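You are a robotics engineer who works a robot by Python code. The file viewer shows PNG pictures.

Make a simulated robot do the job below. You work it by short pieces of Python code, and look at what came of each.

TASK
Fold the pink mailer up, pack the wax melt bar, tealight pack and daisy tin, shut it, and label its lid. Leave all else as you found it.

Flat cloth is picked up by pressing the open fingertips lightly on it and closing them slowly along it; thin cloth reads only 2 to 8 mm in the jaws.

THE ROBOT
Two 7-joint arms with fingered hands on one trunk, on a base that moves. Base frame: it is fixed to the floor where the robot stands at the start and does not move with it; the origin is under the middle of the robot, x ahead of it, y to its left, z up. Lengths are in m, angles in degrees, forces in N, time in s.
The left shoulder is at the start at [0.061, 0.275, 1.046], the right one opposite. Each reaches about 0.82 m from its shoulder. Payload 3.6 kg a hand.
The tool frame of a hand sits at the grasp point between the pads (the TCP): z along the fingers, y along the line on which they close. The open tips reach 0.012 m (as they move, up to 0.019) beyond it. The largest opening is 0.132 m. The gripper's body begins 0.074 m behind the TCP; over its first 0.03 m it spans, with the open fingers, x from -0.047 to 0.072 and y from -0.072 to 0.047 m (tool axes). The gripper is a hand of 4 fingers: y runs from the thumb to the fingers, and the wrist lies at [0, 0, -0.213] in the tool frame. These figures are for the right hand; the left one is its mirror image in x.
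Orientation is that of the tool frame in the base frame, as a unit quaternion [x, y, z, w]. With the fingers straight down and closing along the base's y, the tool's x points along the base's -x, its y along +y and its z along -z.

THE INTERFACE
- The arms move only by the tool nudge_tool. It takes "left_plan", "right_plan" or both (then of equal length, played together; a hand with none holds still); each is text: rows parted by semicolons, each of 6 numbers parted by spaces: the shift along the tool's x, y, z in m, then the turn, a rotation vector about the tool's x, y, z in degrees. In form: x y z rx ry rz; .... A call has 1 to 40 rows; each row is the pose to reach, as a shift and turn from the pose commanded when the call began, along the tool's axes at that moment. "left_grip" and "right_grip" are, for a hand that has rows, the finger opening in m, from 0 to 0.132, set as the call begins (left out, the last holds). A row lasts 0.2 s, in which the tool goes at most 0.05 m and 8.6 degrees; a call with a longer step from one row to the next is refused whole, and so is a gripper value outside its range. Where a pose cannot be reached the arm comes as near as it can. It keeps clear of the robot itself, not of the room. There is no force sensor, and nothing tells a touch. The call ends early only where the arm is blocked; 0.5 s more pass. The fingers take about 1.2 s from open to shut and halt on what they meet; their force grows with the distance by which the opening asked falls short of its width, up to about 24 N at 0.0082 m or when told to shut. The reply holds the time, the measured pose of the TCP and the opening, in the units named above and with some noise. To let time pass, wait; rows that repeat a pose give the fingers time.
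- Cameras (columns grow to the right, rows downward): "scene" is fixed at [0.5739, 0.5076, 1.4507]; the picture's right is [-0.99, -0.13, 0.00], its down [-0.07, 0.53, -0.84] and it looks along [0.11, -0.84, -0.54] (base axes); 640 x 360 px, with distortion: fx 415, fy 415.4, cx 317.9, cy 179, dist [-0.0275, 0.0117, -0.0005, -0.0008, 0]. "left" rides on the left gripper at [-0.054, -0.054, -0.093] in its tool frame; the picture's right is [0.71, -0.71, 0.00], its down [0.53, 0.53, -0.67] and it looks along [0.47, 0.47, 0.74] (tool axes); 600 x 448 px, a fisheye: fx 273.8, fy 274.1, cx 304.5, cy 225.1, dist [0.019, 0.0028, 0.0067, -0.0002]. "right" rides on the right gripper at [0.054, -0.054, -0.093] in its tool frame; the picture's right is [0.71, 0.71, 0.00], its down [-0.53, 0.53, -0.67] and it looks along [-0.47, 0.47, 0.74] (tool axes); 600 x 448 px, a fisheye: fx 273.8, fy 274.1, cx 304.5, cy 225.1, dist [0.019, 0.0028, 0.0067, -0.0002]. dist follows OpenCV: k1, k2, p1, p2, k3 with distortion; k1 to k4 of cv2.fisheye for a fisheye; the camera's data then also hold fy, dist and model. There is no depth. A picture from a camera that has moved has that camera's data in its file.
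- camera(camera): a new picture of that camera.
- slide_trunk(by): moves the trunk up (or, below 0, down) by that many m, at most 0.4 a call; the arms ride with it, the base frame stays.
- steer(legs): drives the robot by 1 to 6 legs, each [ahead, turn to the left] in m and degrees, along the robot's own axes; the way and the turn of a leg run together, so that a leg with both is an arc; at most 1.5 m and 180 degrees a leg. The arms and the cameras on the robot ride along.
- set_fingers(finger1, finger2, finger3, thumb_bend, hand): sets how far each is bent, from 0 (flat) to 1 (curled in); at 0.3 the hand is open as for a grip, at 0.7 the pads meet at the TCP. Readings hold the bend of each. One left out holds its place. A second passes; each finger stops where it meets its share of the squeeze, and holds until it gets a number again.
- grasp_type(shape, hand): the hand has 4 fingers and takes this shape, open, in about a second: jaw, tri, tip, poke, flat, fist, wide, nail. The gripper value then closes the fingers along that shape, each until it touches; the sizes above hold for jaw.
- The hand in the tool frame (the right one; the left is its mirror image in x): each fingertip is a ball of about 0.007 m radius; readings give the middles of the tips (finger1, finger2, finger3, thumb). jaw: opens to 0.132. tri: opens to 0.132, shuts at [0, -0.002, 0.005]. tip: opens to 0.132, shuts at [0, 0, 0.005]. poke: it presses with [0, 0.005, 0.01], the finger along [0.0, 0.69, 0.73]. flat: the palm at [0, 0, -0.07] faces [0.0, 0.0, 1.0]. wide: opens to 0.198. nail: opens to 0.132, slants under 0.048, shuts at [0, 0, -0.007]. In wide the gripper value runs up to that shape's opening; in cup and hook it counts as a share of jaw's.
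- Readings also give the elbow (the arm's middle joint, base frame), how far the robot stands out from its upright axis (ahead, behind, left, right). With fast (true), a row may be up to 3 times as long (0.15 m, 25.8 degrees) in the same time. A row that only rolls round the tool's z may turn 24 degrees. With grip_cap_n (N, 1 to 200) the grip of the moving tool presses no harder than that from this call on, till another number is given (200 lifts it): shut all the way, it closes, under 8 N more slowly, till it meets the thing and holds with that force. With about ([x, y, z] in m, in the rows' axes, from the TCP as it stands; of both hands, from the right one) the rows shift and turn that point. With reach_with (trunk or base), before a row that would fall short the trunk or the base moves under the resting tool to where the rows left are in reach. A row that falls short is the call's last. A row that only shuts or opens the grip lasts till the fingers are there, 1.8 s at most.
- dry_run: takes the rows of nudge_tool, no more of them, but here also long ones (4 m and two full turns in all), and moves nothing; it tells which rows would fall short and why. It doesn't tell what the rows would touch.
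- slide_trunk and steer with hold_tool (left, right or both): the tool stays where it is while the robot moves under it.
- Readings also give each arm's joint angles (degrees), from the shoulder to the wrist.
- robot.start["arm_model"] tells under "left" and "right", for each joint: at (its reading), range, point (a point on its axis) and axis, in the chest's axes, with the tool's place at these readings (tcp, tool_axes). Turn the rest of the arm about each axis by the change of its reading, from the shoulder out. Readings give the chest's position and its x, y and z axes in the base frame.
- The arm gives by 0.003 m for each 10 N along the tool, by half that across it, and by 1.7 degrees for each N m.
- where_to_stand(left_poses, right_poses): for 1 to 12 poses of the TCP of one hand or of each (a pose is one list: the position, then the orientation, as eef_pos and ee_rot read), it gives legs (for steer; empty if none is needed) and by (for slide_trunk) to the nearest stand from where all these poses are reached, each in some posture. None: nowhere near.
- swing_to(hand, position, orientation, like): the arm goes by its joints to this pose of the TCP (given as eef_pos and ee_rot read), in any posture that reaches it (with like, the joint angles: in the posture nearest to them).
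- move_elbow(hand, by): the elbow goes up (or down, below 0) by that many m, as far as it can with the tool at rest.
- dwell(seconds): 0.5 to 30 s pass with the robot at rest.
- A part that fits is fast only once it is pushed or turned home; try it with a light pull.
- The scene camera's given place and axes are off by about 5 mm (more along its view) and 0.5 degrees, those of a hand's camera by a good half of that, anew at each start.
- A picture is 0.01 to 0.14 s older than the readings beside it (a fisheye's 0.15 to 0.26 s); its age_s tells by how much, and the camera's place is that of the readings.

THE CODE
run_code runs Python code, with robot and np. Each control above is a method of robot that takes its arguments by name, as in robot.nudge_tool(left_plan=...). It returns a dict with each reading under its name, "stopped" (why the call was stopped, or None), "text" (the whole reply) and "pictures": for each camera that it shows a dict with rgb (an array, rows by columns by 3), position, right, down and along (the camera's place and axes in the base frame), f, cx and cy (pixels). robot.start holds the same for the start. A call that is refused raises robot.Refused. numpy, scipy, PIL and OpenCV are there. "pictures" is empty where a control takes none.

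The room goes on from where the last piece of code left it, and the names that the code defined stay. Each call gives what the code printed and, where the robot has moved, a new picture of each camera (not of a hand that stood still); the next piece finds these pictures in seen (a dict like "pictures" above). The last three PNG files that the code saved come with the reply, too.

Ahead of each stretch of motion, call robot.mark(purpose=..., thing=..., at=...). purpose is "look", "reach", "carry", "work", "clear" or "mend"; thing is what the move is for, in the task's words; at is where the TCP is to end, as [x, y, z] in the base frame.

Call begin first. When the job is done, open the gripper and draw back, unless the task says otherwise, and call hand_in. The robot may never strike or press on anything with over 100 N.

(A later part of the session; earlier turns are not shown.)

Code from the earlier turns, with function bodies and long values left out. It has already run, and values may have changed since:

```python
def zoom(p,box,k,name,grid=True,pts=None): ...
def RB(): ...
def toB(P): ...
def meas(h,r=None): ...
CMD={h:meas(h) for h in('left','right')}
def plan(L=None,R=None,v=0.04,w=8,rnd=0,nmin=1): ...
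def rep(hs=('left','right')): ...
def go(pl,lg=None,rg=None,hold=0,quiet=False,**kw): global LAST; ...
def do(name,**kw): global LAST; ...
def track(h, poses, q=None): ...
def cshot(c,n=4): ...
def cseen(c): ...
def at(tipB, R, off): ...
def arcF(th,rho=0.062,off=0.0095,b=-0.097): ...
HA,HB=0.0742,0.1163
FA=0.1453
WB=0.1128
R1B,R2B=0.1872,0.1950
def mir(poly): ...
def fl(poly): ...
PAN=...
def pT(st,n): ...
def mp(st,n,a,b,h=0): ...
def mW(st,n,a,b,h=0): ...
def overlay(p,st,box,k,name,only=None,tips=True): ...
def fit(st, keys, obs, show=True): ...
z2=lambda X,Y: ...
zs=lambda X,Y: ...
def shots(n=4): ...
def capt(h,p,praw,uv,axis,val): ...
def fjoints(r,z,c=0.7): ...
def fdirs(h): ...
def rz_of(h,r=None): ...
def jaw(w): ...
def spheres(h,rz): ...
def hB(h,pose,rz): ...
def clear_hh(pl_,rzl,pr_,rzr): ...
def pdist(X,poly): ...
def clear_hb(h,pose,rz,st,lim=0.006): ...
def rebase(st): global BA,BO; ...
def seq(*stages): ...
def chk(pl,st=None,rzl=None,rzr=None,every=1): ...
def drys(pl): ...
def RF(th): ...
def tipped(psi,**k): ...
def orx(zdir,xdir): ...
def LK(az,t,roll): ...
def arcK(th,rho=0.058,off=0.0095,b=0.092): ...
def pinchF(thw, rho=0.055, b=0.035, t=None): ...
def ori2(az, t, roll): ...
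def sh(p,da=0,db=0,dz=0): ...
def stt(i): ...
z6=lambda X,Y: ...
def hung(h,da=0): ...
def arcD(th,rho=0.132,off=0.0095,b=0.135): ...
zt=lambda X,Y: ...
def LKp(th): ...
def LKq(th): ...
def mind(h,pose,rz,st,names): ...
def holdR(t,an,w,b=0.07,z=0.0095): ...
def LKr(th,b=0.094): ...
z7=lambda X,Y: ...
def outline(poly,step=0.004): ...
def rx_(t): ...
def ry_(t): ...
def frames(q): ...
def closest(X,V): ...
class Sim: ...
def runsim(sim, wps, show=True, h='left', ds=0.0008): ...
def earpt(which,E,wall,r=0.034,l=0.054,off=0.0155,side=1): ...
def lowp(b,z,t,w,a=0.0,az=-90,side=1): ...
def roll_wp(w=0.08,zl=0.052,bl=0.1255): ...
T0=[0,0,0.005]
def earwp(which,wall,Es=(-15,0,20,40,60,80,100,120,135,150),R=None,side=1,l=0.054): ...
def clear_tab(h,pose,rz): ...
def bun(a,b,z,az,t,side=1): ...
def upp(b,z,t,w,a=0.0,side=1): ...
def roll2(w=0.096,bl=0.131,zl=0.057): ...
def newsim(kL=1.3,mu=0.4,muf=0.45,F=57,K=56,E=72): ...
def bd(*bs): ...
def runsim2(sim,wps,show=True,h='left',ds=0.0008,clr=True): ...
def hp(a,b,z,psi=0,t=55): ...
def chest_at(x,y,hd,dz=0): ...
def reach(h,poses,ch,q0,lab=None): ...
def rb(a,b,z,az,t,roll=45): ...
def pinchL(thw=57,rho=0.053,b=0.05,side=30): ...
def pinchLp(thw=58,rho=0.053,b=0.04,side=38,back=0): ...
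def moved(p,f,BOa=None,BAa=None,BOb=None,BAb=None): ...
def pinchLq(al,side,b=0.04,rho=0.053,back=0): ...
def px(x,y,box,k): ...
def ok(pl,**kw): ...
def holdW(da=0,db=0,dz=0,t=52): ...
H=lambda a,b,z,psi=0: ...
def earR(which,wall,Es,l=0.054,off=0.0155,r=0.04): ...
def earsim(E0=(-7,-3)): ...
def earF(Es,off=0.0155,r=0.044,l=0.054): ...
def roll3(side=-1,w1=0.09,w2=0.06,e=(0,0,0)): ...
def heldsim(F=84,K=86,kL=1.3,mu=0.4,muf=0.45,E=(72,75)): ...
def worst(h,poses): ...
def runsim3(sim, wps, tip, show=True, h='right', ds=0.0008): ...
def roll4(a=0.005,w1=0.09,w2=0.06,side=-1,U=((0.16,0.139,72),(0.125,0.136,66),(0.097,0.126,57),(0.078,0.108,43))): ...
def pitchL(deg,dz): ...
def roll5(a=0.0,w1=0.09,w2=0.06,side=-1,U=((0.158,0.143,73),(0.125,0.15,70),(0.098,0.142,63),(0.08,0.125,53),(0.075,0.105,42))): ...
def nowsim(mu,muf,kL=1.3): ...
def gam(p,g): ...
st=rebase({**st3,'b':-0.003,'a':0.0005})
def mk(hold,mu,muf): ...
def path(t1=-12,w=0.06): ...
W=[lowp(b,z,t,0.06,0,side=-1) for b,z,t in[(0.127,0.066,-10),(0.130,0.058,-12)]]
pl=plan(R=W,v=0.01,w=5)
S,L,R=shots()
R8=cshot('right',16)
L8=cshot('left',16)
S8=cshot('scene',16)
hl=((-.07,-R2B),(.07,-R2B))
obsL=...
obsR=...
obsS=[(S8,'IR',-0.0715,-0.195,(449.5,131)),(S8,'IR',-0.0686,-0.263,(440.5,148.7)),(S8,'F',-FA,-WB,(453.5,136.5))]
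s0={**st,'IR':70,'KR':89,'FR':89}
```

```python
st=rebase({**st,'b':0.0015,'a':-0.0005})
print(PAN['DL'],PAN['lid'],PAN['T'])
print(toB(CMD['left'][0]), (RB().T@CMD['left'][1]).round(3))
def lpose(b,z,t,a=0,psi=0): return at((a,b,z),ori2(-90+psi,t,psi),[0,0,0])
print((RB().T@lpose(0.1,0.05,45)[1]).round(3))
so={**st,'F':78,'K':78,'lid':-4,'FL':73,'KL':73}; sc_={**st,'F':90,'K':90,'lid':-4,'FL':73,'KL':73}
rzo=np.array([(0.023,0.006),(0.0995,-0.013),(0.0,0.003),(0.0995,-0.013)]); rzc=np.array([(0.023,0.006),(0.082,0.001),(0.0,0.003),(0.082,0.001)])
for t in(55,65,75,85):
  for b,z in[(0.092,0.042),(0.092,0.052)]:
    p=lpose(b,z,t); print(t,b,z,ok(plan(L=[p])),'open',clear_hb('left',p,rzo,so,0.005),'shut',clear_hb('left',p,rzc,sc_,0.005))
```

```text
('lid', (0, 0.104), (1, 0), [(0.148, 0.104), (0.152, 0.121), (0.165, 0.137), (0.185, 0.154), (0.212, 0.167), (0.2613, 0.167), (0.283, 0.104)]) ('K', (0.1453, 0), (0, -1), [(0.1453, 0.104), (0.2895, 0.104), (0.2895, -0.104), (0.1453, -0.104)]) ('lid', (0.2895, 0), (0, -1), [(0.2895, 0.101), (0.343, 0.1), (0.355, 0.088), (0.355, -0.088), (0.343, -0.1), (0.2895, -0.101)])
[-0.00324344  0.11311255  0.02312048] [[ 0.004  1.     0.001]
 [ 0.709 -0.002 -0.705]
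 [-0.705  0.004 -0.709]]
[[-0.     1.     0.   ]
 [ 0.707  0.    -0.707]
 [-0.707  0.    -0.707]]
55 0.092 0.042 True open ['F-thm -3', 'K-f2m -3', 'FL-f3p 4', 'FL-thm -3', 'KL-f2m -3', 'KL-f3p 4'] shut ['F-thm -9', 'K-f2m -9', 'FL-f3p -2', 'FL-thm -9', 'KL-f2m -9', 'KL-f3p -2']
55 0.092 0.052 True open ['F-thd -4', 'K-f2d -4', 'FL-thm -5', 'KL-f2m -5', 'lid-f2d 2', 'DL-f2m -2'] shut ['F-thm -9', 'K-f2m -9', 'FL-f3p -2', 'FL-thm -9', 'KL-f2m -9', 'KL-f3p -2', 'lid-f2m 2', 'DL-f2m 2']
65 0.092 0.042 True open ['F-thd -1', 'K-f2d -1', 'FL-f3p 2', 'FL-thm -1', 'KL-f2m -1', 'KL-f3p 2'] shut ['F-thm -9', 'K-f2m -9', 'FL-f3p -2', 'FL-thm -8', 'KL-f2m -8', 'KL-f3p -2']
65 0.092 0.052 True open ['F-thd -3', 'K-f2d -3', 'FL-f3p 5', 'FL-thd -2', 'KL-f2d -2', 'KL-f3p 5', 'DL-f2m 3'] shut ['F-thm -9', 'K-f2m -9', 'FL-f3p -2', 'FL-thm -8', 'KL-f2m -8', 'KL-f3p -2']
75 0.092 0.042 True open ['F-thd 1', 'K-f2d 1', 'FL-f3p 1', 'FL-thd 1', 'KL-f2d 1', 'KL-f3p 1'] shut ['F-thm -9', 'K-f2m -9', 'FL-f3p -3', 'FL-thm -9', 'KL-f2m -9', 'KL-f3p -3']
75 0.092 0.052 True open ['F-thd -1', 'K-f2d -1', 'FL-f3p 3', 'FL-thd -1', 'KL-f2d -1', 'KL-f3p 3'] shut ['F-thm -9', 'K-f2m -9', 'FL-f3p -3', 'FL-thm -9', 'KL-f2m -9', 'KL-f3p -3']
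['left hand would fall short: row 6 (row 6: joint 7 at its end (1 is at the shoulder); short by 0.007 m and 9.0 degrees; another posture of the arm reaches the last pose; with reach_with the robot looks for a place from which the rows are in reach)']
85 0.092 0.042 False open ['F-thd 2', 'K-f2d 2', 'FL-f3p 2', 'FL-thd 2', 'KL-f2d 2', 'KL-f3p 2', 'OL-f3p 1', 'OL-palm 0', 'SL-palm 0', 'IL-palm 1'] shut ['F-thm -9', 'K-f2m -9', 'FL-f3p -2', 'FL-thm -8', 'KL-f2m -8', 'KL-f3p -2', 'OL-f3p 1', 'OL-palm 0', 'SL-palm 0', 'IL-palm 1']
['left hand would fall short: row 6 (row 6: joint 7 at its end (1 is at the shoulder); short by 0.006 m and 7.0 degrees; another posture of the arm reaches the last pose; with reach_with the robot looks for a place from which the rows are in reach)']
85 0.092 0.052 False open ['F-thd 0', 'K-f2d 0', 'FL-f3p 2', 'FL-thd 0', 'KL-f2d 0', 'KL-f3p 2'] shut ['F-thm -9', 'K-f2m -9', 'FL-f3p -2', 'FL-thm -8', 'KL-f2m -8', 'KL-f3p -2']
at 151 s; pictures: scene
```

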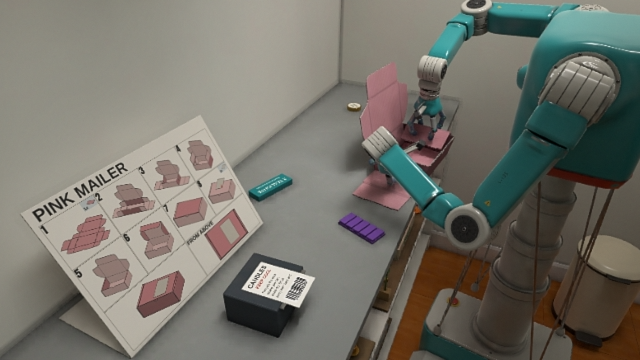

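```python
rzm=np.array([(0.023,0.006),(0.0925,-0.007),(0.0,0.003),(0.0925,-0.007)]); rzc=np.array([(0.023,0.006),(0.083,0.0005),(0.0,0.003),(0.083,0.0005)])
for t in(55,62,70):
  for b,z in[(0.103,0.048),(0.103,0.056),(0.099,0.052)]:
    p=lpose(b,z,t); print(t,b,z,'open',clear_hb('left',p,rzo,so,0.005),'\n     mid',clear_hb('left',p,rzm,{**so,'F':80,'K':80},0.005),'\n     shut',clear_hb('left',p,rzc,sc_,0.005))
print(track('left',plan(L=[lpose(0.102,0.052,65)])['left'])[-1][0])
print([ (j['range']) for j in robot.start['arm_model']['left']['joints']] if 'joints' in robot.start['arm_model']['left'] else robot.start['arm_model']['left'].keys())
```

```text
55 0.103 0.048 open ['F-thd 3', 'K-f2d 3', 'FL-thd 2', 'KL-f2d 2'] 
     mid ['F-thd -3', 'K-f2d -3', 'FL-f3m 5', 'FL-thd -3', 'KL-f2d -3', 'KL-f3m 5'] 
     shut ['F-thd -5', 'K-f2d -5', 'FL-f3m -1', 'FL-thd -5', 'KL-f2d -5', 'KL-f3m -1']
55 0.103 0.056 open ['F-thd 1', 'K-f2d 1', 'FL-thd 1', 'KL-f2d 1', 'DL-f2m -1'] 
     mid ['F-thd -4', 'K-f2d -4', 'FL-thd -4', 'KL-f2d -4', 'lid-f2d 4', 'DL-f2m -0'] 
     shut ['F-thd -5', 'K-f2d -5', 'FL-f3m -1', 'FL-thd -5', 'KL-f2d -5', 'KL-f3m -1', 'DL-f2m 1']
55 0.099 0.052 open ['F-thd -1', 'K-f2d -1', 'FL-thd -0', 'KL-f2d -0', 'DL-f2m -0'] 
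     mid ['F-thd -5', 'K-f2d -5', 'FL-thd -5', 'KL-f2d -5', 'lid-f2d 5', 'DL-f2m 2'] 
     shut ['F-thm -7', 'K-f2m -7', 'FL-f3m -2', 'FL-thm -7', 'KL-f2m -7', 'KL-f3m -2', 'DL-f2m 3']
62 0.103 0.048 open ['F-thd 3', 'K-f2d 3', 'FL-thd 4', 'KL-f2d 4'] 
     mid ['F-thd -2', 'K-f2d -2', 'FL-f3m 4', 'FL-thd -2', 'KL-f2d -2', 'KL-f3m 4'] 
     shut ['F-thd -5', 'K-f2d -5', 'FL-f3m -1', 'FL-thd -5', 'KL-f2d -5', 'KL-f3m -1']
62 0.103 0.056 open ['F-thd 2', 'K-f2d 2', 'FL-thd 2', 'KL-f2d 2', 'DL-f2d 2'] 
     mid ['F-thd -3', 'K-f2d -3', 'FL-thd -3', 'KL-f2d -3', 'DL-f2m 3'] 
     shut ['F-thd -5', 'K-f2d -5', 'FL-f3m -1', 'FL-thd -5', 'KL-f2d -5', 'KL-f3m -1', 'DL-f2m 4']
62 0.099 0.052 open ['F-thd 1', 'K-f2d 1', 'FL-thd 1', 'KL-f2d 1', 'DL-f2m 3'] 
     mid ['F-thd -5', 'K-f2d -5', 'FL-f3m 5', 'FL-thd -4', 'KL-f2d -4', 'KL-f3m 5'] 
     shut ['F-thm -6', 'K-f2m -6', 'FL-f3m -1', 'FL-thm -7', 'KL-f2m -7', 'KL-f3m -1']
70 0.103 0.048 open ['F-thd 4', 'K-f2d 4', 'FL-f3m 4', 'FL-thd 4', 'KL-f2d 4', 'KL-f3m 4'] 
     mid ['F-thd -2', 'K-f2d -2', 'FL-f3m 3', 'FL-thd -1', 'KL-f2d -1', 'KL-f3m 3'] 
     shut ['F-thd -4', 'K-f2d -4', 'FL-f3m -1', 'FL-thd -5', 'KL-f2d -5', 'KL-f3m -1']
70 0.103 0.056 open ['F-thd 3', 'K-f2d 3', 'FL-thd 3', 'KL-f2d 3'] 
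     mid ['F-thd -3', 'K-f2d -3', 'FL-f3m 5', 'FL-thd -3', 'KL-f2d -3', 'KL-f3m 5'] 
     shut ['F-thd -4', 'K-f2d -4', 'FL-f3m -1', 'FL-thd -5', 'KL-f2d -5', 'KL-f3m -1']
70 0.099 0.052 open ['F-thd 2', 'K-f2d 2', 'FL-f3m 5', 'FL-thd 2', 'KL-f2d 2', 'KL-f3m 5'] 
     mid ['F-thd -4', 'K-f2d -4', 'FL-f3m 4', 'FL-thd -4', 'KL-f2d -4', 'KL-f3m 4'] 
     shut ['F-thd -6', 'K-f2d -6', 'FL-f3m -1', 'FL-thm -6', 'KL-f2m -6', 'KL-f3m -1']
left end q [  14.   24.  -16.   97.  -93.   77. -160.] max err 0.0 0.0 elbow v min -0.097 end -0.082
[  14.10613844   23.61191929  -15.62862815   96.55541638  -92.59332471
   77.14109893 -160.29617342]
dict_keys(['at', 'range', 'point', 'axis', 'slides', 'tcp', 'tool_axes'])
at 151 s; pictures: none, as the robot has not moved
```

```python
tr=lowp(0.128,0.066,0,0.06,0,side=-1)
pl=plan(R=[tr],v=0.01,w=5); assert ok(pl)
robot.mark(purpose='mend',thing='ease the inner wall of the pink mailer',at=list(map(float,tr[0])))
r=go(pl)
tl=lpose(0.102,0.052,65)
robot.mark(purpose='mend',thing='take a higher hold on the front and back walls of the pink mailer',at=list(map(float,tl[0])))
r=do('set_fingers',thumb_bend=0.15,finger2=0.0,finger3=0.74,hand='left'); rep()
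S,L,R=shots()
overlay(S,{**st,'F':80,'K':79},(340,90,480,230),6,'z.png')
```

```text
t 152.1 stopped None
right B [ 0.0016 -0.1016  0.0724] err mm [1.6 0.2 1.4] deg 0.2 w 0.0573 jaw bend [0.5, 0.52, 0.52, 0.53] q [ 83.  37. -91. 106. -97.  71. -47.] elbow v -0.866 z 1.182
   tips tool [[0.0384, 0.0003, 0.0065], [-0.0001, 0.037, 0.006], [-0.0374, 0.0002, 0.0049], [-0.0005, -0.0363, 0.0059]]
   tips B [[0.0289, -0.0746, 0.0659], [0.0277, -0.1278, 0.0665], [-0.0247, -0.1283, 0.0675], [-0.0245, -0.0764, 0.0664]]
t 154.0 stopped None
left B [-0.0023  0.1128  0.0224] err mm [ 0.9 -0.3 -0.7] deg 0.3 w 0.0789 fingers bend [0.6, 0.0, 0.74, 0.26] q [  14.   17.  -12.  103. -117.   92. -152.] elbow v -0.115 z 0.898
   tips tool [[-0.0228, -0.0004, 0.0061], [-0.0005, 0.0986, -0.0121], [0.0014, -0.0004, 0.001], [-0.0002, -0.0902, -0.0047]]
   tips B [[-0.0028, 0.0924, 0.0343], [0.0963, 0.1207, 0.0317], [-0.0027, 0.1131, 0.0207], [-0.0925, 0.1163, 0.0255]]
right B [ 0.0014 -0.102   0.0719] err mm [ 1.4 -0.2  0.9] deg 0.2 w 0.0588 jaw bend [0.52, 0.52, 0.51, 0.53] q [ 83.  37. -91. 106. -97.  71. -48.] elbow v -0.866 z 1.182
   tips tool [[0.0359, 0.0002, 0.0057], [-0.0001, 0.0368, 0.0052], [-0.0373, -0.0004, 0.0066], [-0.0005, -0.0363, 0.0059]]
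   tips B [[0.0269, -0.0767, 0.0661], [0.0274, -0.1281, 0.0666], [-0.0252, -0.1281, 0.0654], [-0.0246, -0.0767, 0.0661]]
at 154 s; pictures: scene, right, left, z.png
```

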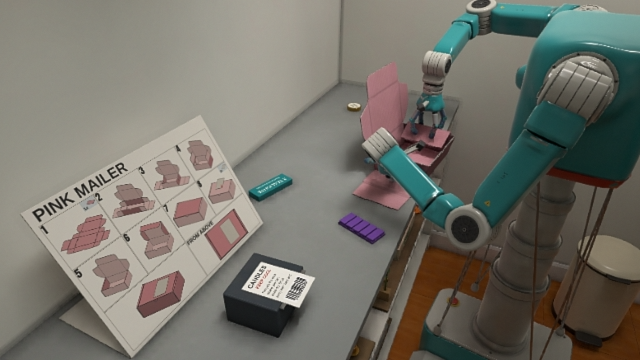

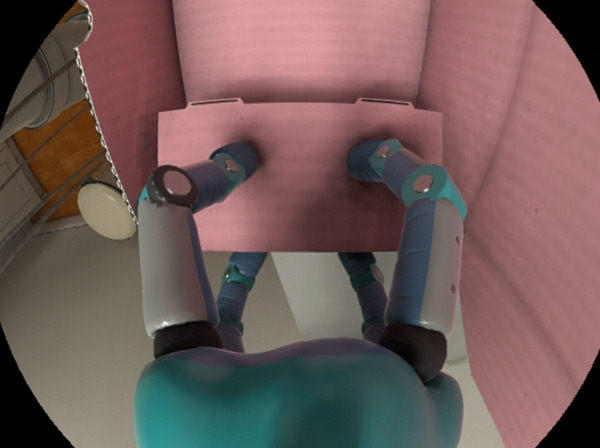

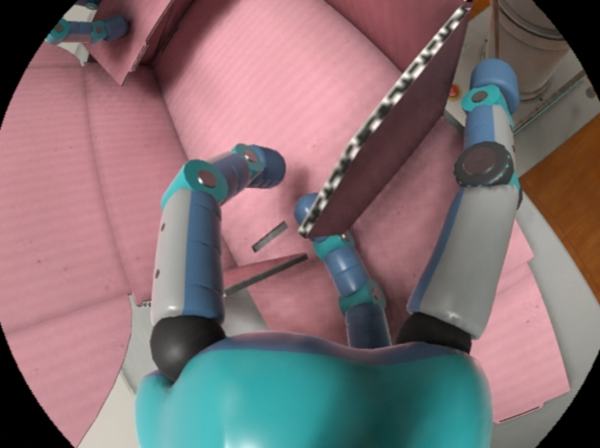

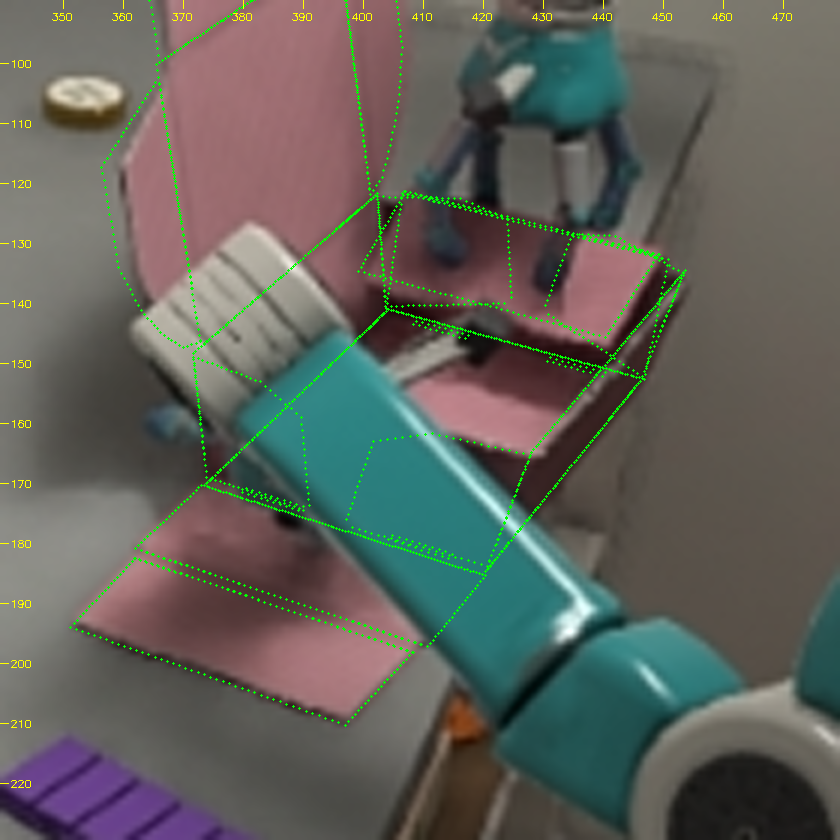

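```python
tl=lpose(0.102,0.052,65,a=-0.004)
pl=plan(L=[lpose(0.112,0.04,55,a=-0.004),tl],v=0.02,w=6); assert ok(pl)
r=go(pl)
r=do('set_fingers',thumb_bend=0.28,finger2=0.26,hand='left'); rep()
S,L,R=shots()
overlay(S,{**st,'F':88,'K':88},(340,90,480,230),6,'z.png')
overlay(R,{**st,'F':88,'K':88},(0,0,600,330),2,'r.png',only=['base','F','K','OR','SR','IR','lid'])
```

```text
t 155.3 stopped None
left B [-0.0046  0.103   0.0512] err mm [-0.6  1.  -0.8] deg 0.6 w 0.0798 fingers bend [0.6, 0.0, 0.74, 0.29] q [  12.   13.   -5.   97. -102.   90. -162.] elbow v -0.132 z 0.891
   tips tool [[-0.0228, -0.0004, 0.0061], [-0.0005, 0.0986, -0.0121], [0.0007, -0.0002, 0.0001], [-0.0005, -0.0919, -0.005]]
   tips B [[-0.005, 0.0879, 0.0693], [0.0941, 0.113, 0.0561], [-0.0048, 0.1032, 0.0505], [-0.0965, 0.108, 0.0543]]
t 156.6 stopped None
left B [-0.0024  0.1052  0.0529] err mm [1.6 3.2 0.9] deg 0.2 w 0.0686 fingers bend [0.6, 0.2, 0.74, 0.3] q [  12.   13.   -4.   98. -102.   89. -161.] elbow v -0.132 z 0.891
   tips tool [[-0.0228, -0.0004, 0.0061], [-0.0001, 0.0817, 0.0015], [0.0, -0.0005, 0.0017], [-0.0001, -0.0793, 0.0019]]
   tips B [[-0.0027, 0.09, 0.071], [0.0793, 0.1038, 0.0521], [-0.0029, 0.1036, 0.0522], [-0.0817, 0.1034, 0.0524]]
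right B [ 0.0013 -0.1034  0.0712] err mm [ 1.3 -1.5  0.2] deg 0.4 w 0.0592 jaw bend [0.52, 0.51, 0.51, 0.53] q [ 83.  37. -91. 106. -97.  72. -48.] elbow v -0.865 z 1.183
   tips tool [[0.0359, -0.0006, 0.0052], [-0.0001, 0.0368, 0.0052], [-0.0377, -0.0004, 0.0045], [-0.0005, -0.0363, 0.0059]]
   tips B [[0.0262, -0.0776, 0.0658], [0.0273, -0.1295, 0.066], [-0.0256, -0.1298, 0.0669], [-0.0247, -0.0781, 0.0653]]
at 157 s; pictures: scene, left, z.png, r.png
```

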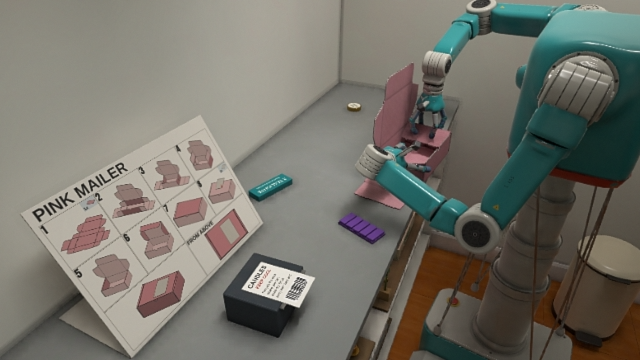

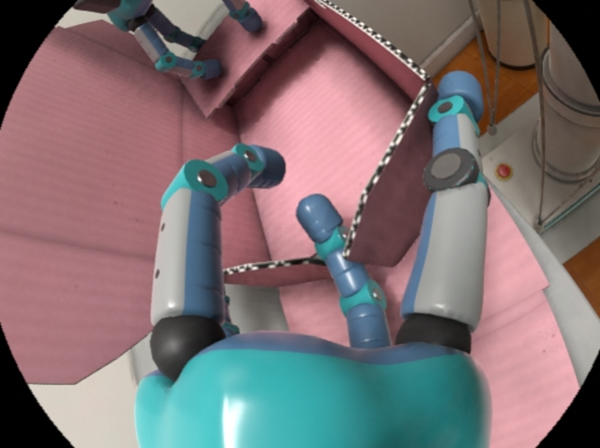

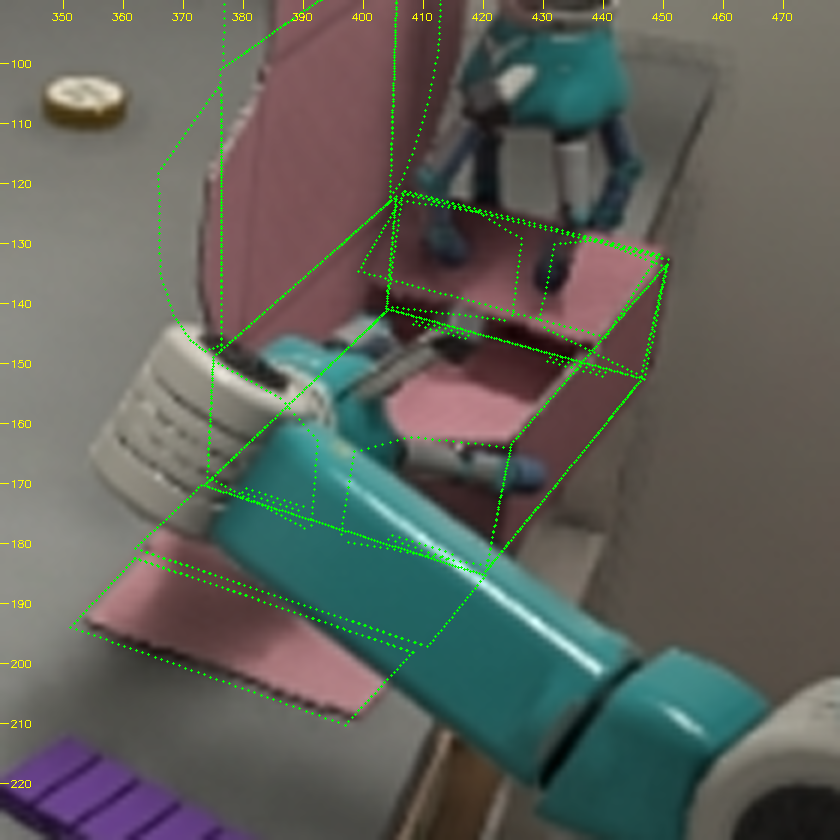

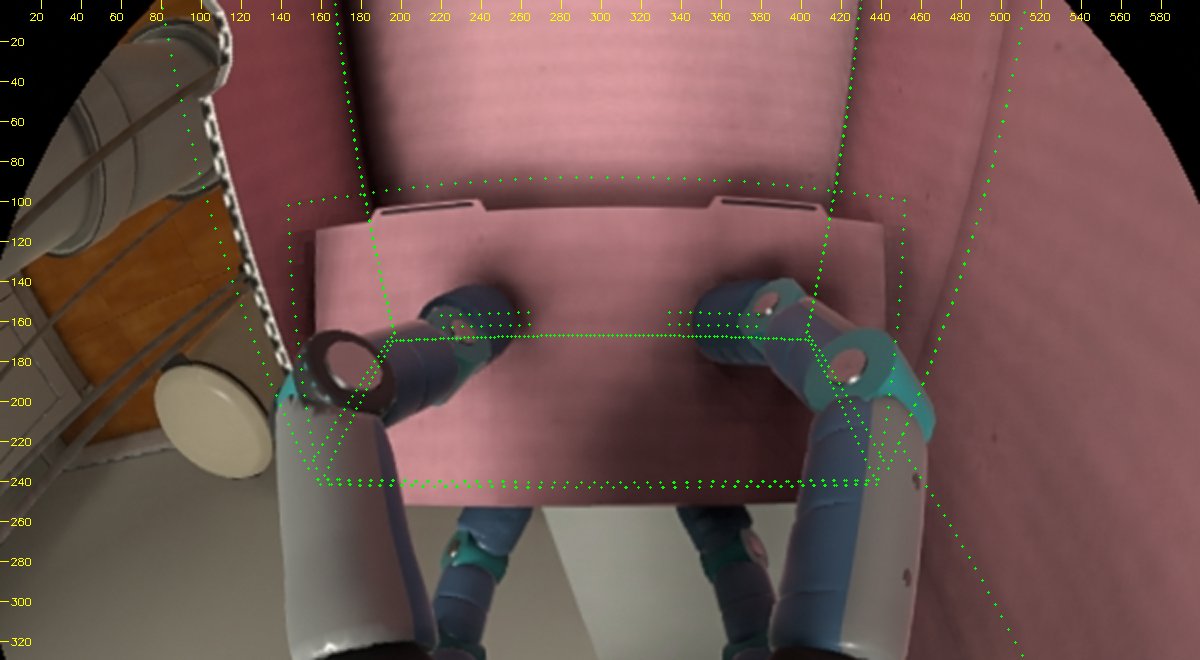

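```python
L8=cshot('left',10); R8=cshot('right',10)
zoom(gam(L8,0.7),(130,0,450,200),4,'l.png')
zoom(gam(S,0.7),(345,150,465,220),9,'z.png')
```

```text
at 157 s; pictures: l.png, z.png
```

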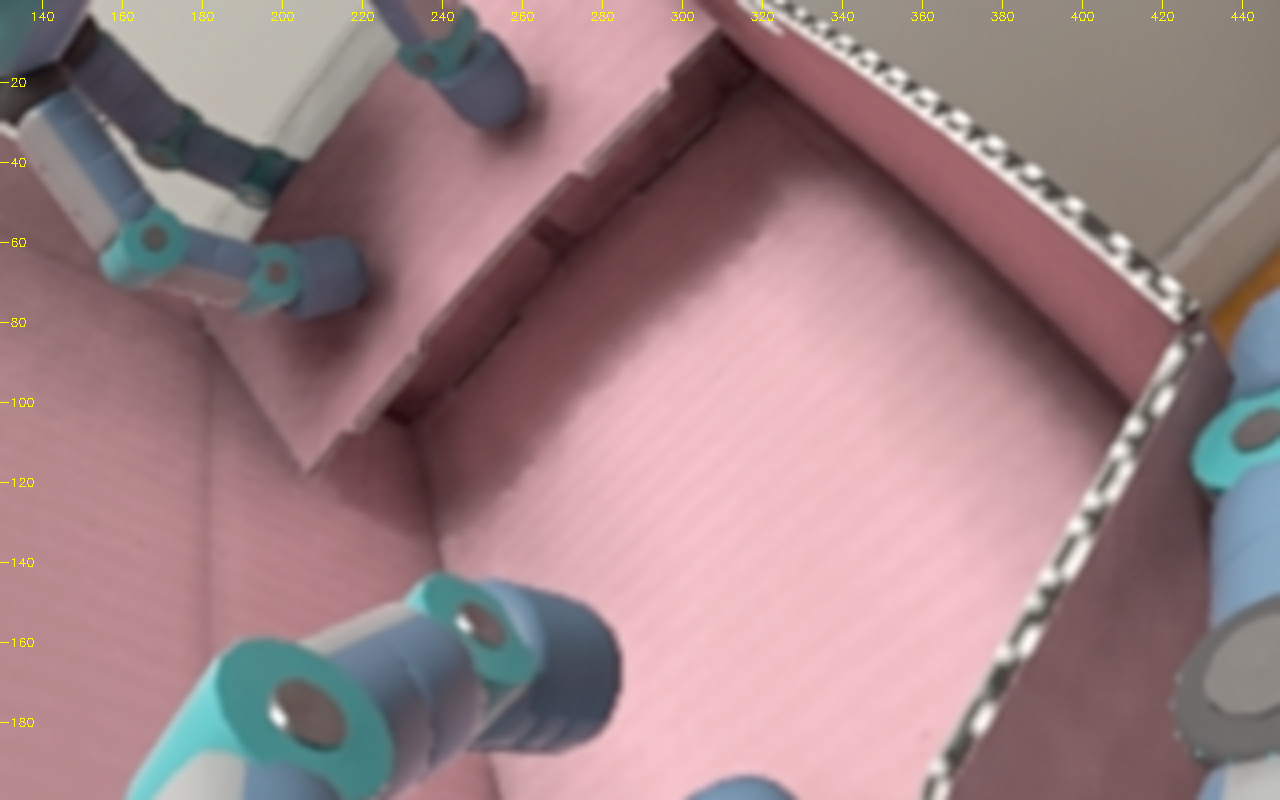

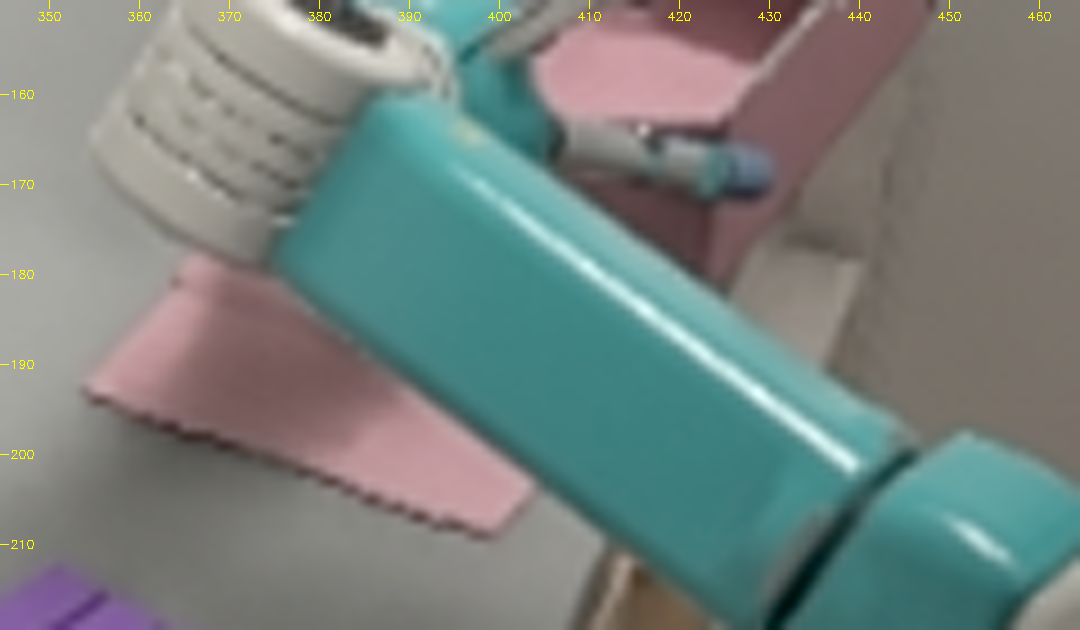

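```python
S8=cshot('scene',10)
e=0.0008
obs=[(L8,'IR',0.0686,-0.263,(206.5,117.5)),(L8,'IR',-0.0686,-0.263,(309,7)),(L8,'IR',0.0715,-0.195,(179,79)),
(L8,'base',HA-e,-WB+.001,(232,106)),(L8,'base',-HA+e,-WB+.001,(318,17)),(L8,'base',0.055,-0.1094,(243.5,96)),(L8,'base',0.024,-0.1094,(260,77.5)),(L8,'base',-0.024,-0.1094,(287.5,49)),(L8,'base',-0.055,-0.1094,(308,29)),
(L8,'base',(HA-e,-.1),(HA-e,.1),(253,195)),(L8,'base',(-HA+e,-.1),(-HA+e,.1),(410,101)),(L8,'K',(FA,-.1),(FA,.1),(181,150)),(L8,'F',-FA,WB,(428,78)),
(R8,'IR',-0.0686,-0.263,(158,115)),(R8,'IR',0.0686,-0.263,(441,111)),(R8,'IR',*hl,(210,253)),(R8,'IR',*hl,(390,252)),
(R8,'base',(HA-e,-.1),(HA-e,.1),(428,5)),(R8,'base',(HA-e,-.1),(HA-e,.1),(416,98)),(R8,'F',(-FA,-.1),(-FA,.1),(105,55)),(R8,'F',(-FA,-.1),(-FA,.1),(143,180)),(R8,'K',(FA,-.1),(FA,.1),(503,10)),(R8,'K',(FA,-.1),(FA,.1),(488,100)),
(S8,'IL',0.0686,0.263,(353.3,193.3)),(S8,'IL',-0.0686,0.263,(399.3,209.3))]
s5=fit({**st,'F':90,'K':90,'IR':62},['a','b','yaw','F','K','OR','SR','IR'],obs)
print(mp({**s5,'a':0,'b':0,'yaw':0},'IR',0,-R2B).round(4))
s6=fit({**st,'F':90,'K':90,'IR':62},['a','b','yaw','F','K','OR','SR','IR','rx','z'],obs)
```

```text
{'a': 0.001, 'b': -0.0046, 'yaw': 0.4, 'F': 92.1, 'K': 91.1, 'OR': 92.0, 'SR': 11.8, 'IR': 106.1} res [0.4 2.3 3.2 2.2 3.5 2.5 1.5 1.7 1.7 0.2 3.9 1.7 1.7 1.9 1.3 2.  1.9 1.5
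 1.2 0.6 0.6 1.4 2.  0.9 1.1]
[ 0.     -0.112   0.0804]
{'a': 0.0014, 'b': -0.0089, 'yaw': 0.4, 'F': 90.8, 'K': 90.0, 'OR': 94.6, 'SR': 3.5, 'IR': 110.2, 'rx': -0.9, 'z': -0.0004} res [0.6 2.2 2.7 0.8 2.5 1.7 0.9 1.7 1.2 1.7 2.7 0.1 0.6 2.6 2.  2.4 2.2 0.6
 0.8 0.3 0.9 1.3 1.4 1.3 1.5]
at 157 s; pictures: none, as the robot has not moved
```

```python
W=[lowp(b,z,t,0.06,0,side=-1) for b,z,t in[(0.134,0.064,-2),(0.137,0.056,-4)]]
pl=plan(R=W,v=0.007,w=5); print(len(pl['right']))
assert ok(pl)
robot.mark(purpose='work',thing='roll the right inner wall of the pink mailer',at=list(map(float,W[-1][0])))
r=go(pl); rep(('left',))
L8=cshot('left',8); zoom(gam(L8,0.7),(130,0,450,200),4,'l.png')
```

```text
3
t 157.7 stopped None
right B [-0.0002 -0.1113  0.0604] err mm [-0.2 -0.7  1.2] deg 0.3 w 0.058 jaw bend [0.51, 0.52, 0.52, 0.53] q [ 83.  35. -93. 104. -98.  73. -47.] elbow v -0.854 z 1.179
   tips tool [[0.0379, -0.0002, 0.0046], [0.0002, 0.0363, 0.0044], [-0.0361, -0.0005, 0.0053], [-0.0005, -0.0363, 0.0059]]
   tips B [[0.0263, -0.0846, 0.0539], [0.0257, -0.1369, 0.0578], [-0.026, -0.1369, 0.0569], [-0.0264, -0.0866, 0.0527]]
t 157.7 stopped None
left B [-0.0025  0.1034  0.0527] err mm [1.5 1.4 0.7] deg 0.2 w 0.0697 fingers bend [0.6, 0.22, 0.73, 0.3] q [  11.   13.   -5.   98. -102.   89. -162.] elbow v -0.130 z 0.894
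   tips tool [[-0.0228, -0.0004, 0.0061], [0.0, 0.0788, 0.0029], [0.0012, -0.0002, 0.0024], [-0.0005, -0.0823, 0.0025]]
   tips B [[-0.0028, 0.0882, 0.0708], [0.0763, 0.101, 0.0515], [-0.0027, 0.1017, 0.0506], [-0.0848, 0.1006, 0.0521]]
at 158 s; pictures: scene, right, l.png
```

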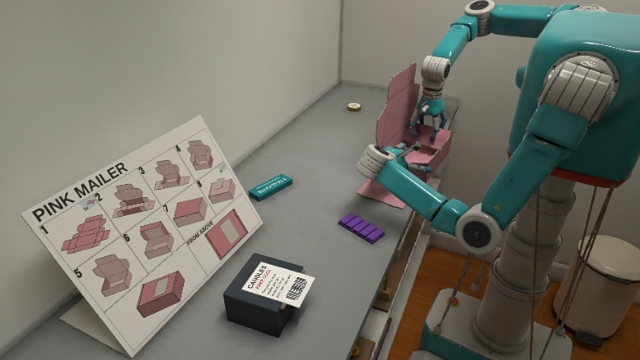

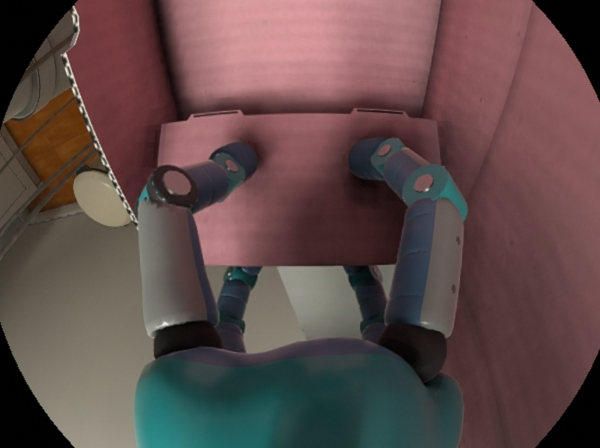

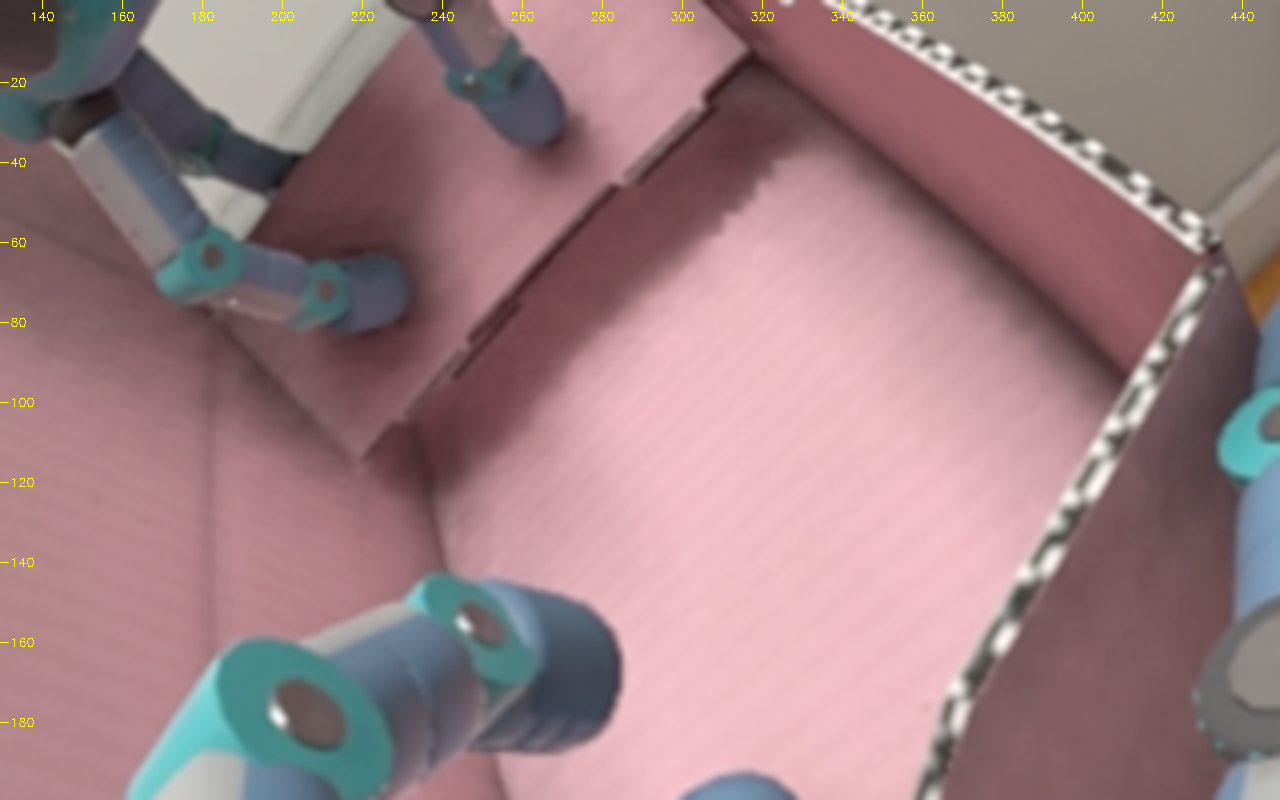

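```python
R8=cshot('right',8); S8=cshot('scene',8)
obs=[(L8,'IR',0.0686,-0.263,(219.5,114.5)),(L8,'IR',-0.0686,-0.263,(316.5,12)),(L8,'IR',0.0715,-0.195,(181,77)),
(L8,'base',0.055,-0.1094,(243.5,94)),(L8,'base',0.024,-0.1094,(259.5,75.5)),
(L8,'base',(HA-e,-.1),(HA-e,.1),(232,108)),(L8,'base',(HA-e,-.1),(HA-e,.1),(254,195)),(L8,'base',(-HA+e,-.1),(-HA+e,.1),(411,95)),(L8,'base',(-HA+e,-.1),(-HA+e,.1),(320,15)),(L8,'K',(FA,-.1),(FA,.1),(182,150)),(L8,'F',-FA,WB,(433,61)),
(R8,'IR',-0.0686,-0.263,(161,123)),(R8,'IR',0.0686,-0.263,(438,120)),(R8,'IR',*hl,(210,266)),(R8,'IR',*hl,(380,265)),
(R8,'F',(-FA,-.1),(-FA,.1),(66,60)),(R8,'F',(-FA,-.1),(-FA,.1),(135,222))]
s5=fit({**st,'F':90,'K':90,'IR':70},['a','b','yaw','F','K','OR','SR','IR'],obs)
overlay(S8,s5,(340,90,480,230),6,'z.png')
overlay(R8,s5,(0,0,600,330),2,'r.png',only=['base','F','K','OR','SR','IR','lid'])
```

```text
{'a': -0.002, 'b': -0.0075, 'yaw': 0.7, 'F': 89.8, 'K': 96.2, 'OR': 87.0, 'SR': 49.7, 'IR': 86.9} res [2.6 3.3 4.3 3.  1.5 0.1 1.4 2.2 1.2 0.  1.4 1.8 1.5 3.3 2.8 2.2 0.3]
at 158 s; pictures: z.png, r.png
```

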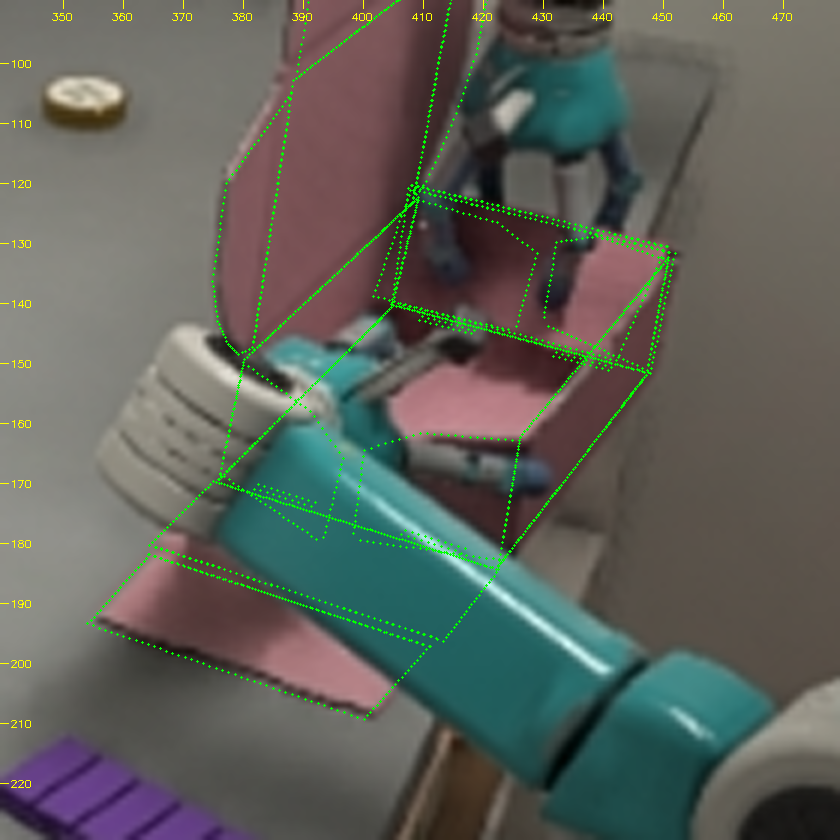

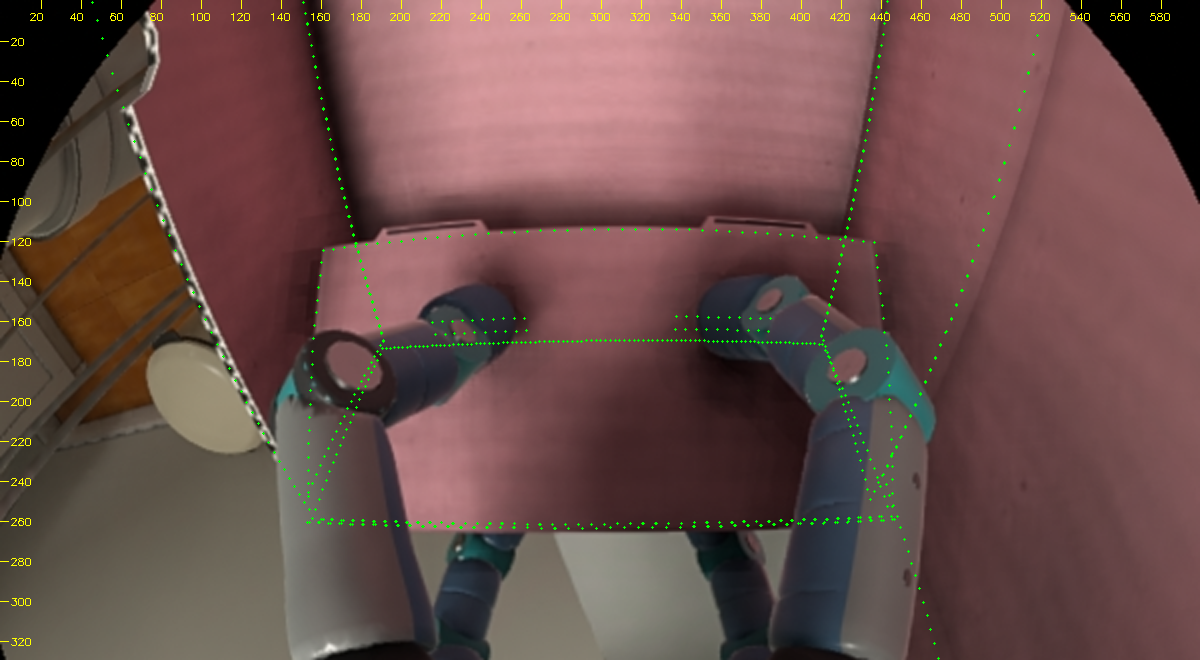

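```python
st=rebase({**s5,'K':92}); print(st)
Rv=lowp(0,0,-2,0.06,side=-1)[1]
p1=at((0,-0.1127,0.048),Rv,T0); p2=at((0,-0.1127,0.036),Rv,T0)
pl=plan(R=[p1],v=0.007,w=5); assert ok(pl)
robot.mark(purpose='work',thing='press the right inner wall of the pink mailer out against the ears',at=list(map(float,p2[0])))
r=go(pl)
if not r['stopped'] and abs(toB(meas('right')[0])[2]-toB(p1[0])[2])<0.004:
    pl=plan(R=[p2],v=0.004,w=5); assert ok(pl)
    r=go(pl,rg=0.022); print(r['text'].split('\n')[-3:])
L8=cshot('left',8); zoom(gam(L8,0.7),(130,0,450,200),4,'l.png')
```

```text
{'F': np.float64(89.8300483894735), 'K': 92, 'lid': -3, 'FL': 72, 'FR': 72, 'KL': 72, 'KR': 75, 'OR': np.float64(87.01132795041374), 'SR': np.float64(49.741362394699124), 'IR': np.float64(86.9205719949561)}
t 158.7 stopped None
right B [ 1.00e-04 -1.12e-01  5.38e-02] err mm [0.1 0.5 0.8] deg 0.1 w 0.0585 jaw bend [0.52, 0.52, 0.52, 0.53] q [ 82.  38. -93. 106. -99.  71. -48.] elbow v -0.870 z 1.175
   tips tool [[0.0369, -0.0001, 0.0055], [0.0001, 0.0367, 0.006], [-0.0367, 0.0005, 0.0053], [-0.0005, -0.0363, 0.0059]]
   tips B [[0.0261, -0.086, 0.0474], [0.0261, -0.138, 0.0488], [-0.0255, -0.1385, 0.0494], [-0.0259, -0.0869, 0.047]]
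t 160.2 stopped None
right B [ 0.0009 -0.1151  0.0405] err mm [ 0.9 -2.6 -0.5] deg 0.5 w 0.0326 jaw bend [0.71, 0.68, 0.68, 0.63] q [  80.   37.  -94.  105. -100.   71.  -48.] elbow v -0.868 z 1.167
   tips tool [[0.011, 0.0002, -0.0014], [0.0001, 0.0152, -0.0002], [-0.0156, -0.0003, -0.0006], [-0.0004, -0.0105, -0.0008]]
   tips B [[0.0088, -0.1074, 0.0416], [0.0118, -0.1258, 0.0412], [-0.0103, -0.1259, 0.0416], [-0.0068, -0.108, 0.041]]
['stands out: [0.475, 0.259, 0.407, 0.434]', 'chest position: [0.0638, -0.4969, 1.1839]', 'chest axes: [[0.9059, -0.423, -0.0186], [0.4231, 0.9061, 0.0], [0.0169, -0.0079, 0.9998]]']
at 160 s; pictures: scene, right, left, l.png
```

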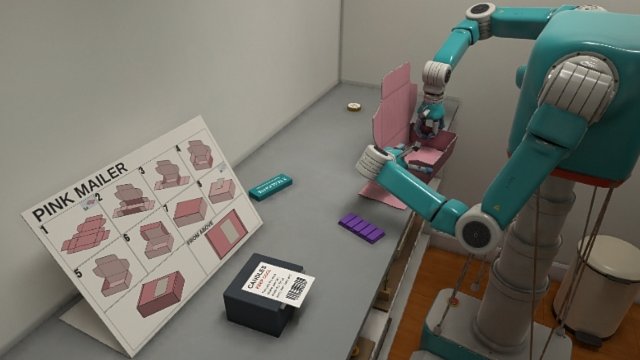

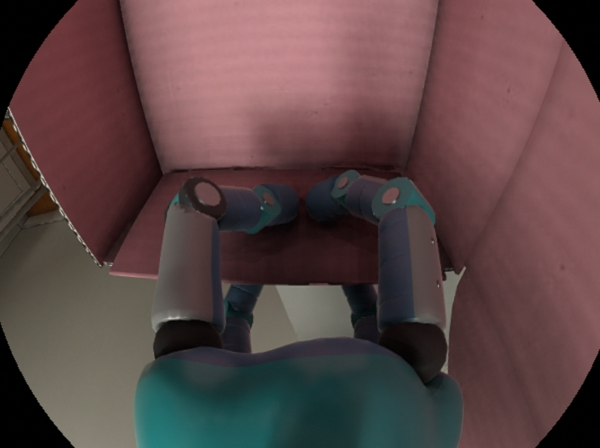

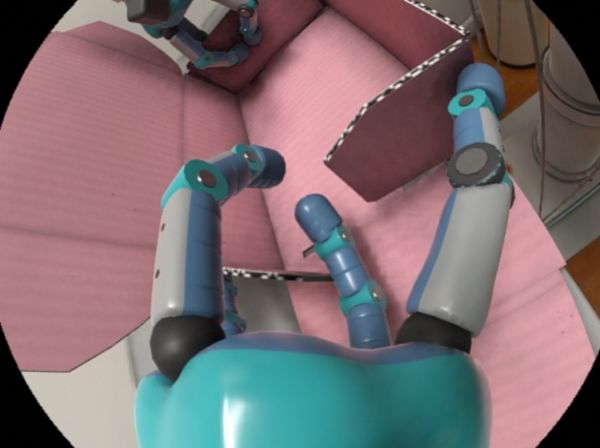

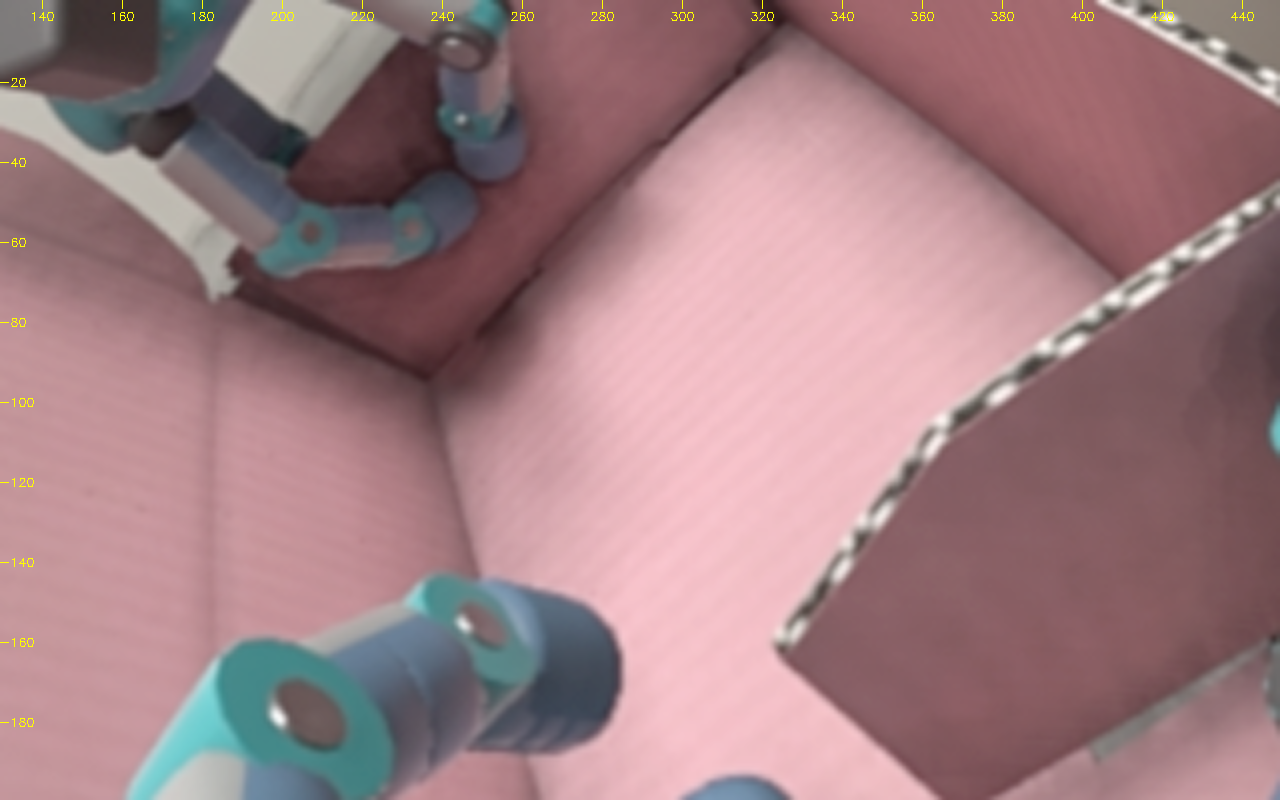

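```python
print(r['text']); rep(('left',))
R8=cshot('right',12); S8=cshot('scene',8); L8=cshot('left',12)
zoom(gam(R8,0.5),(90,140,480,300),3,'r.png')
zoom(gam(L8,0.5),(220,0,340,110),9,'l.png')
overlay(S8,{**st,'OR':90,'SR':90,'IR':90,'F':87,'K':87},(340,90,480,230),6,'z.png')
```

```text
clock: 160.2
left_eef_pos: [0.462, -0.5573, 0.8527]
left_ee_rot: [0.715, 0.447, -0.457, 0.283]
left_gripper_width: 0.0749
left_shape: fingers
left_bend: [0.6, 0.26, 0.74, 0.27]
left_fingertips: [[-0.0228, -0.0004, 0.0061], [-0.0003, 0.0762, 0.0049], [-0.0005, 0.0003, 0.002], [0.0, -0.0858, -0.0018]]
left_joint angles: [11.4, 13.1, -4.5, 97.6, -101.8, 89.3, -161.5]
left_elbow: [0.3072, -0.2273, 0.8906]
right_eef_pos: [0.3642, -0.7639, 0.8415]
right_ee_rot: [0.985, 0.17, -0.013, 0.018]
right_gripper_width: 0.0326
right_shape: jaw
right_bend: [0.71, 0.68, 0.68, 0.63]
right_fingertips: [[0.011, 0.0002, -0.0014], [0.0001, 0.0152, -0.0002], [-0.0156, -0.0003, -0.0006], [-0.0004, -0.0105, -0.0008]]
right_joint angles: [80.4, 36.9, -94.1, 104.9, -100.5, 70.7, -48.5]
right_elbow: [0.2156, -0.9727, 1.1669]
right joints allow a turn about the tool's z of: [240.0, -120.0]
trunk travel left (down, up): [-0.461, 0.215]
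robot x, y, heading: [0.0582, -0.4954, -25.1]
stands out: [0.475, 0.259, 0.407, 0.434]
chest position: [0.0638, -0.4969, 1.1839]
chest axes: [[0.9059, -0.423, -0.0186], [0.4231, 0.9061, 0.0], [0.0169, -0.0079, 0.9998]]
t 160.2 stopped None
left B [0.0004 0.1135 0.0517] err mm [ 1.1  4.  -0.3] deg 0.2 w 0.0749 fingers bend [0.6, 0.26, 0.74, 0.27] q [  11.   13.   -4.   98. -102.   89. -162.] elbow v -0.128 z 0.891
   tips tool [[-0.0228, -0.0004, 0.0061], [-0.0003, 0.0762, 0.0049], [-0.0005, 0.0003, 0.002], [0.0, -0.0858, -0.0018]]
   tips B [[-0.0001, 0.0983, 0.0698], [0.0766, 0.108, 0.0496], [0.0007, 0.1114, 0.0513], [-0.0854, 0.1161, 0.0528]]
at 160 s; pictures: r.png, l.png, z.png
```

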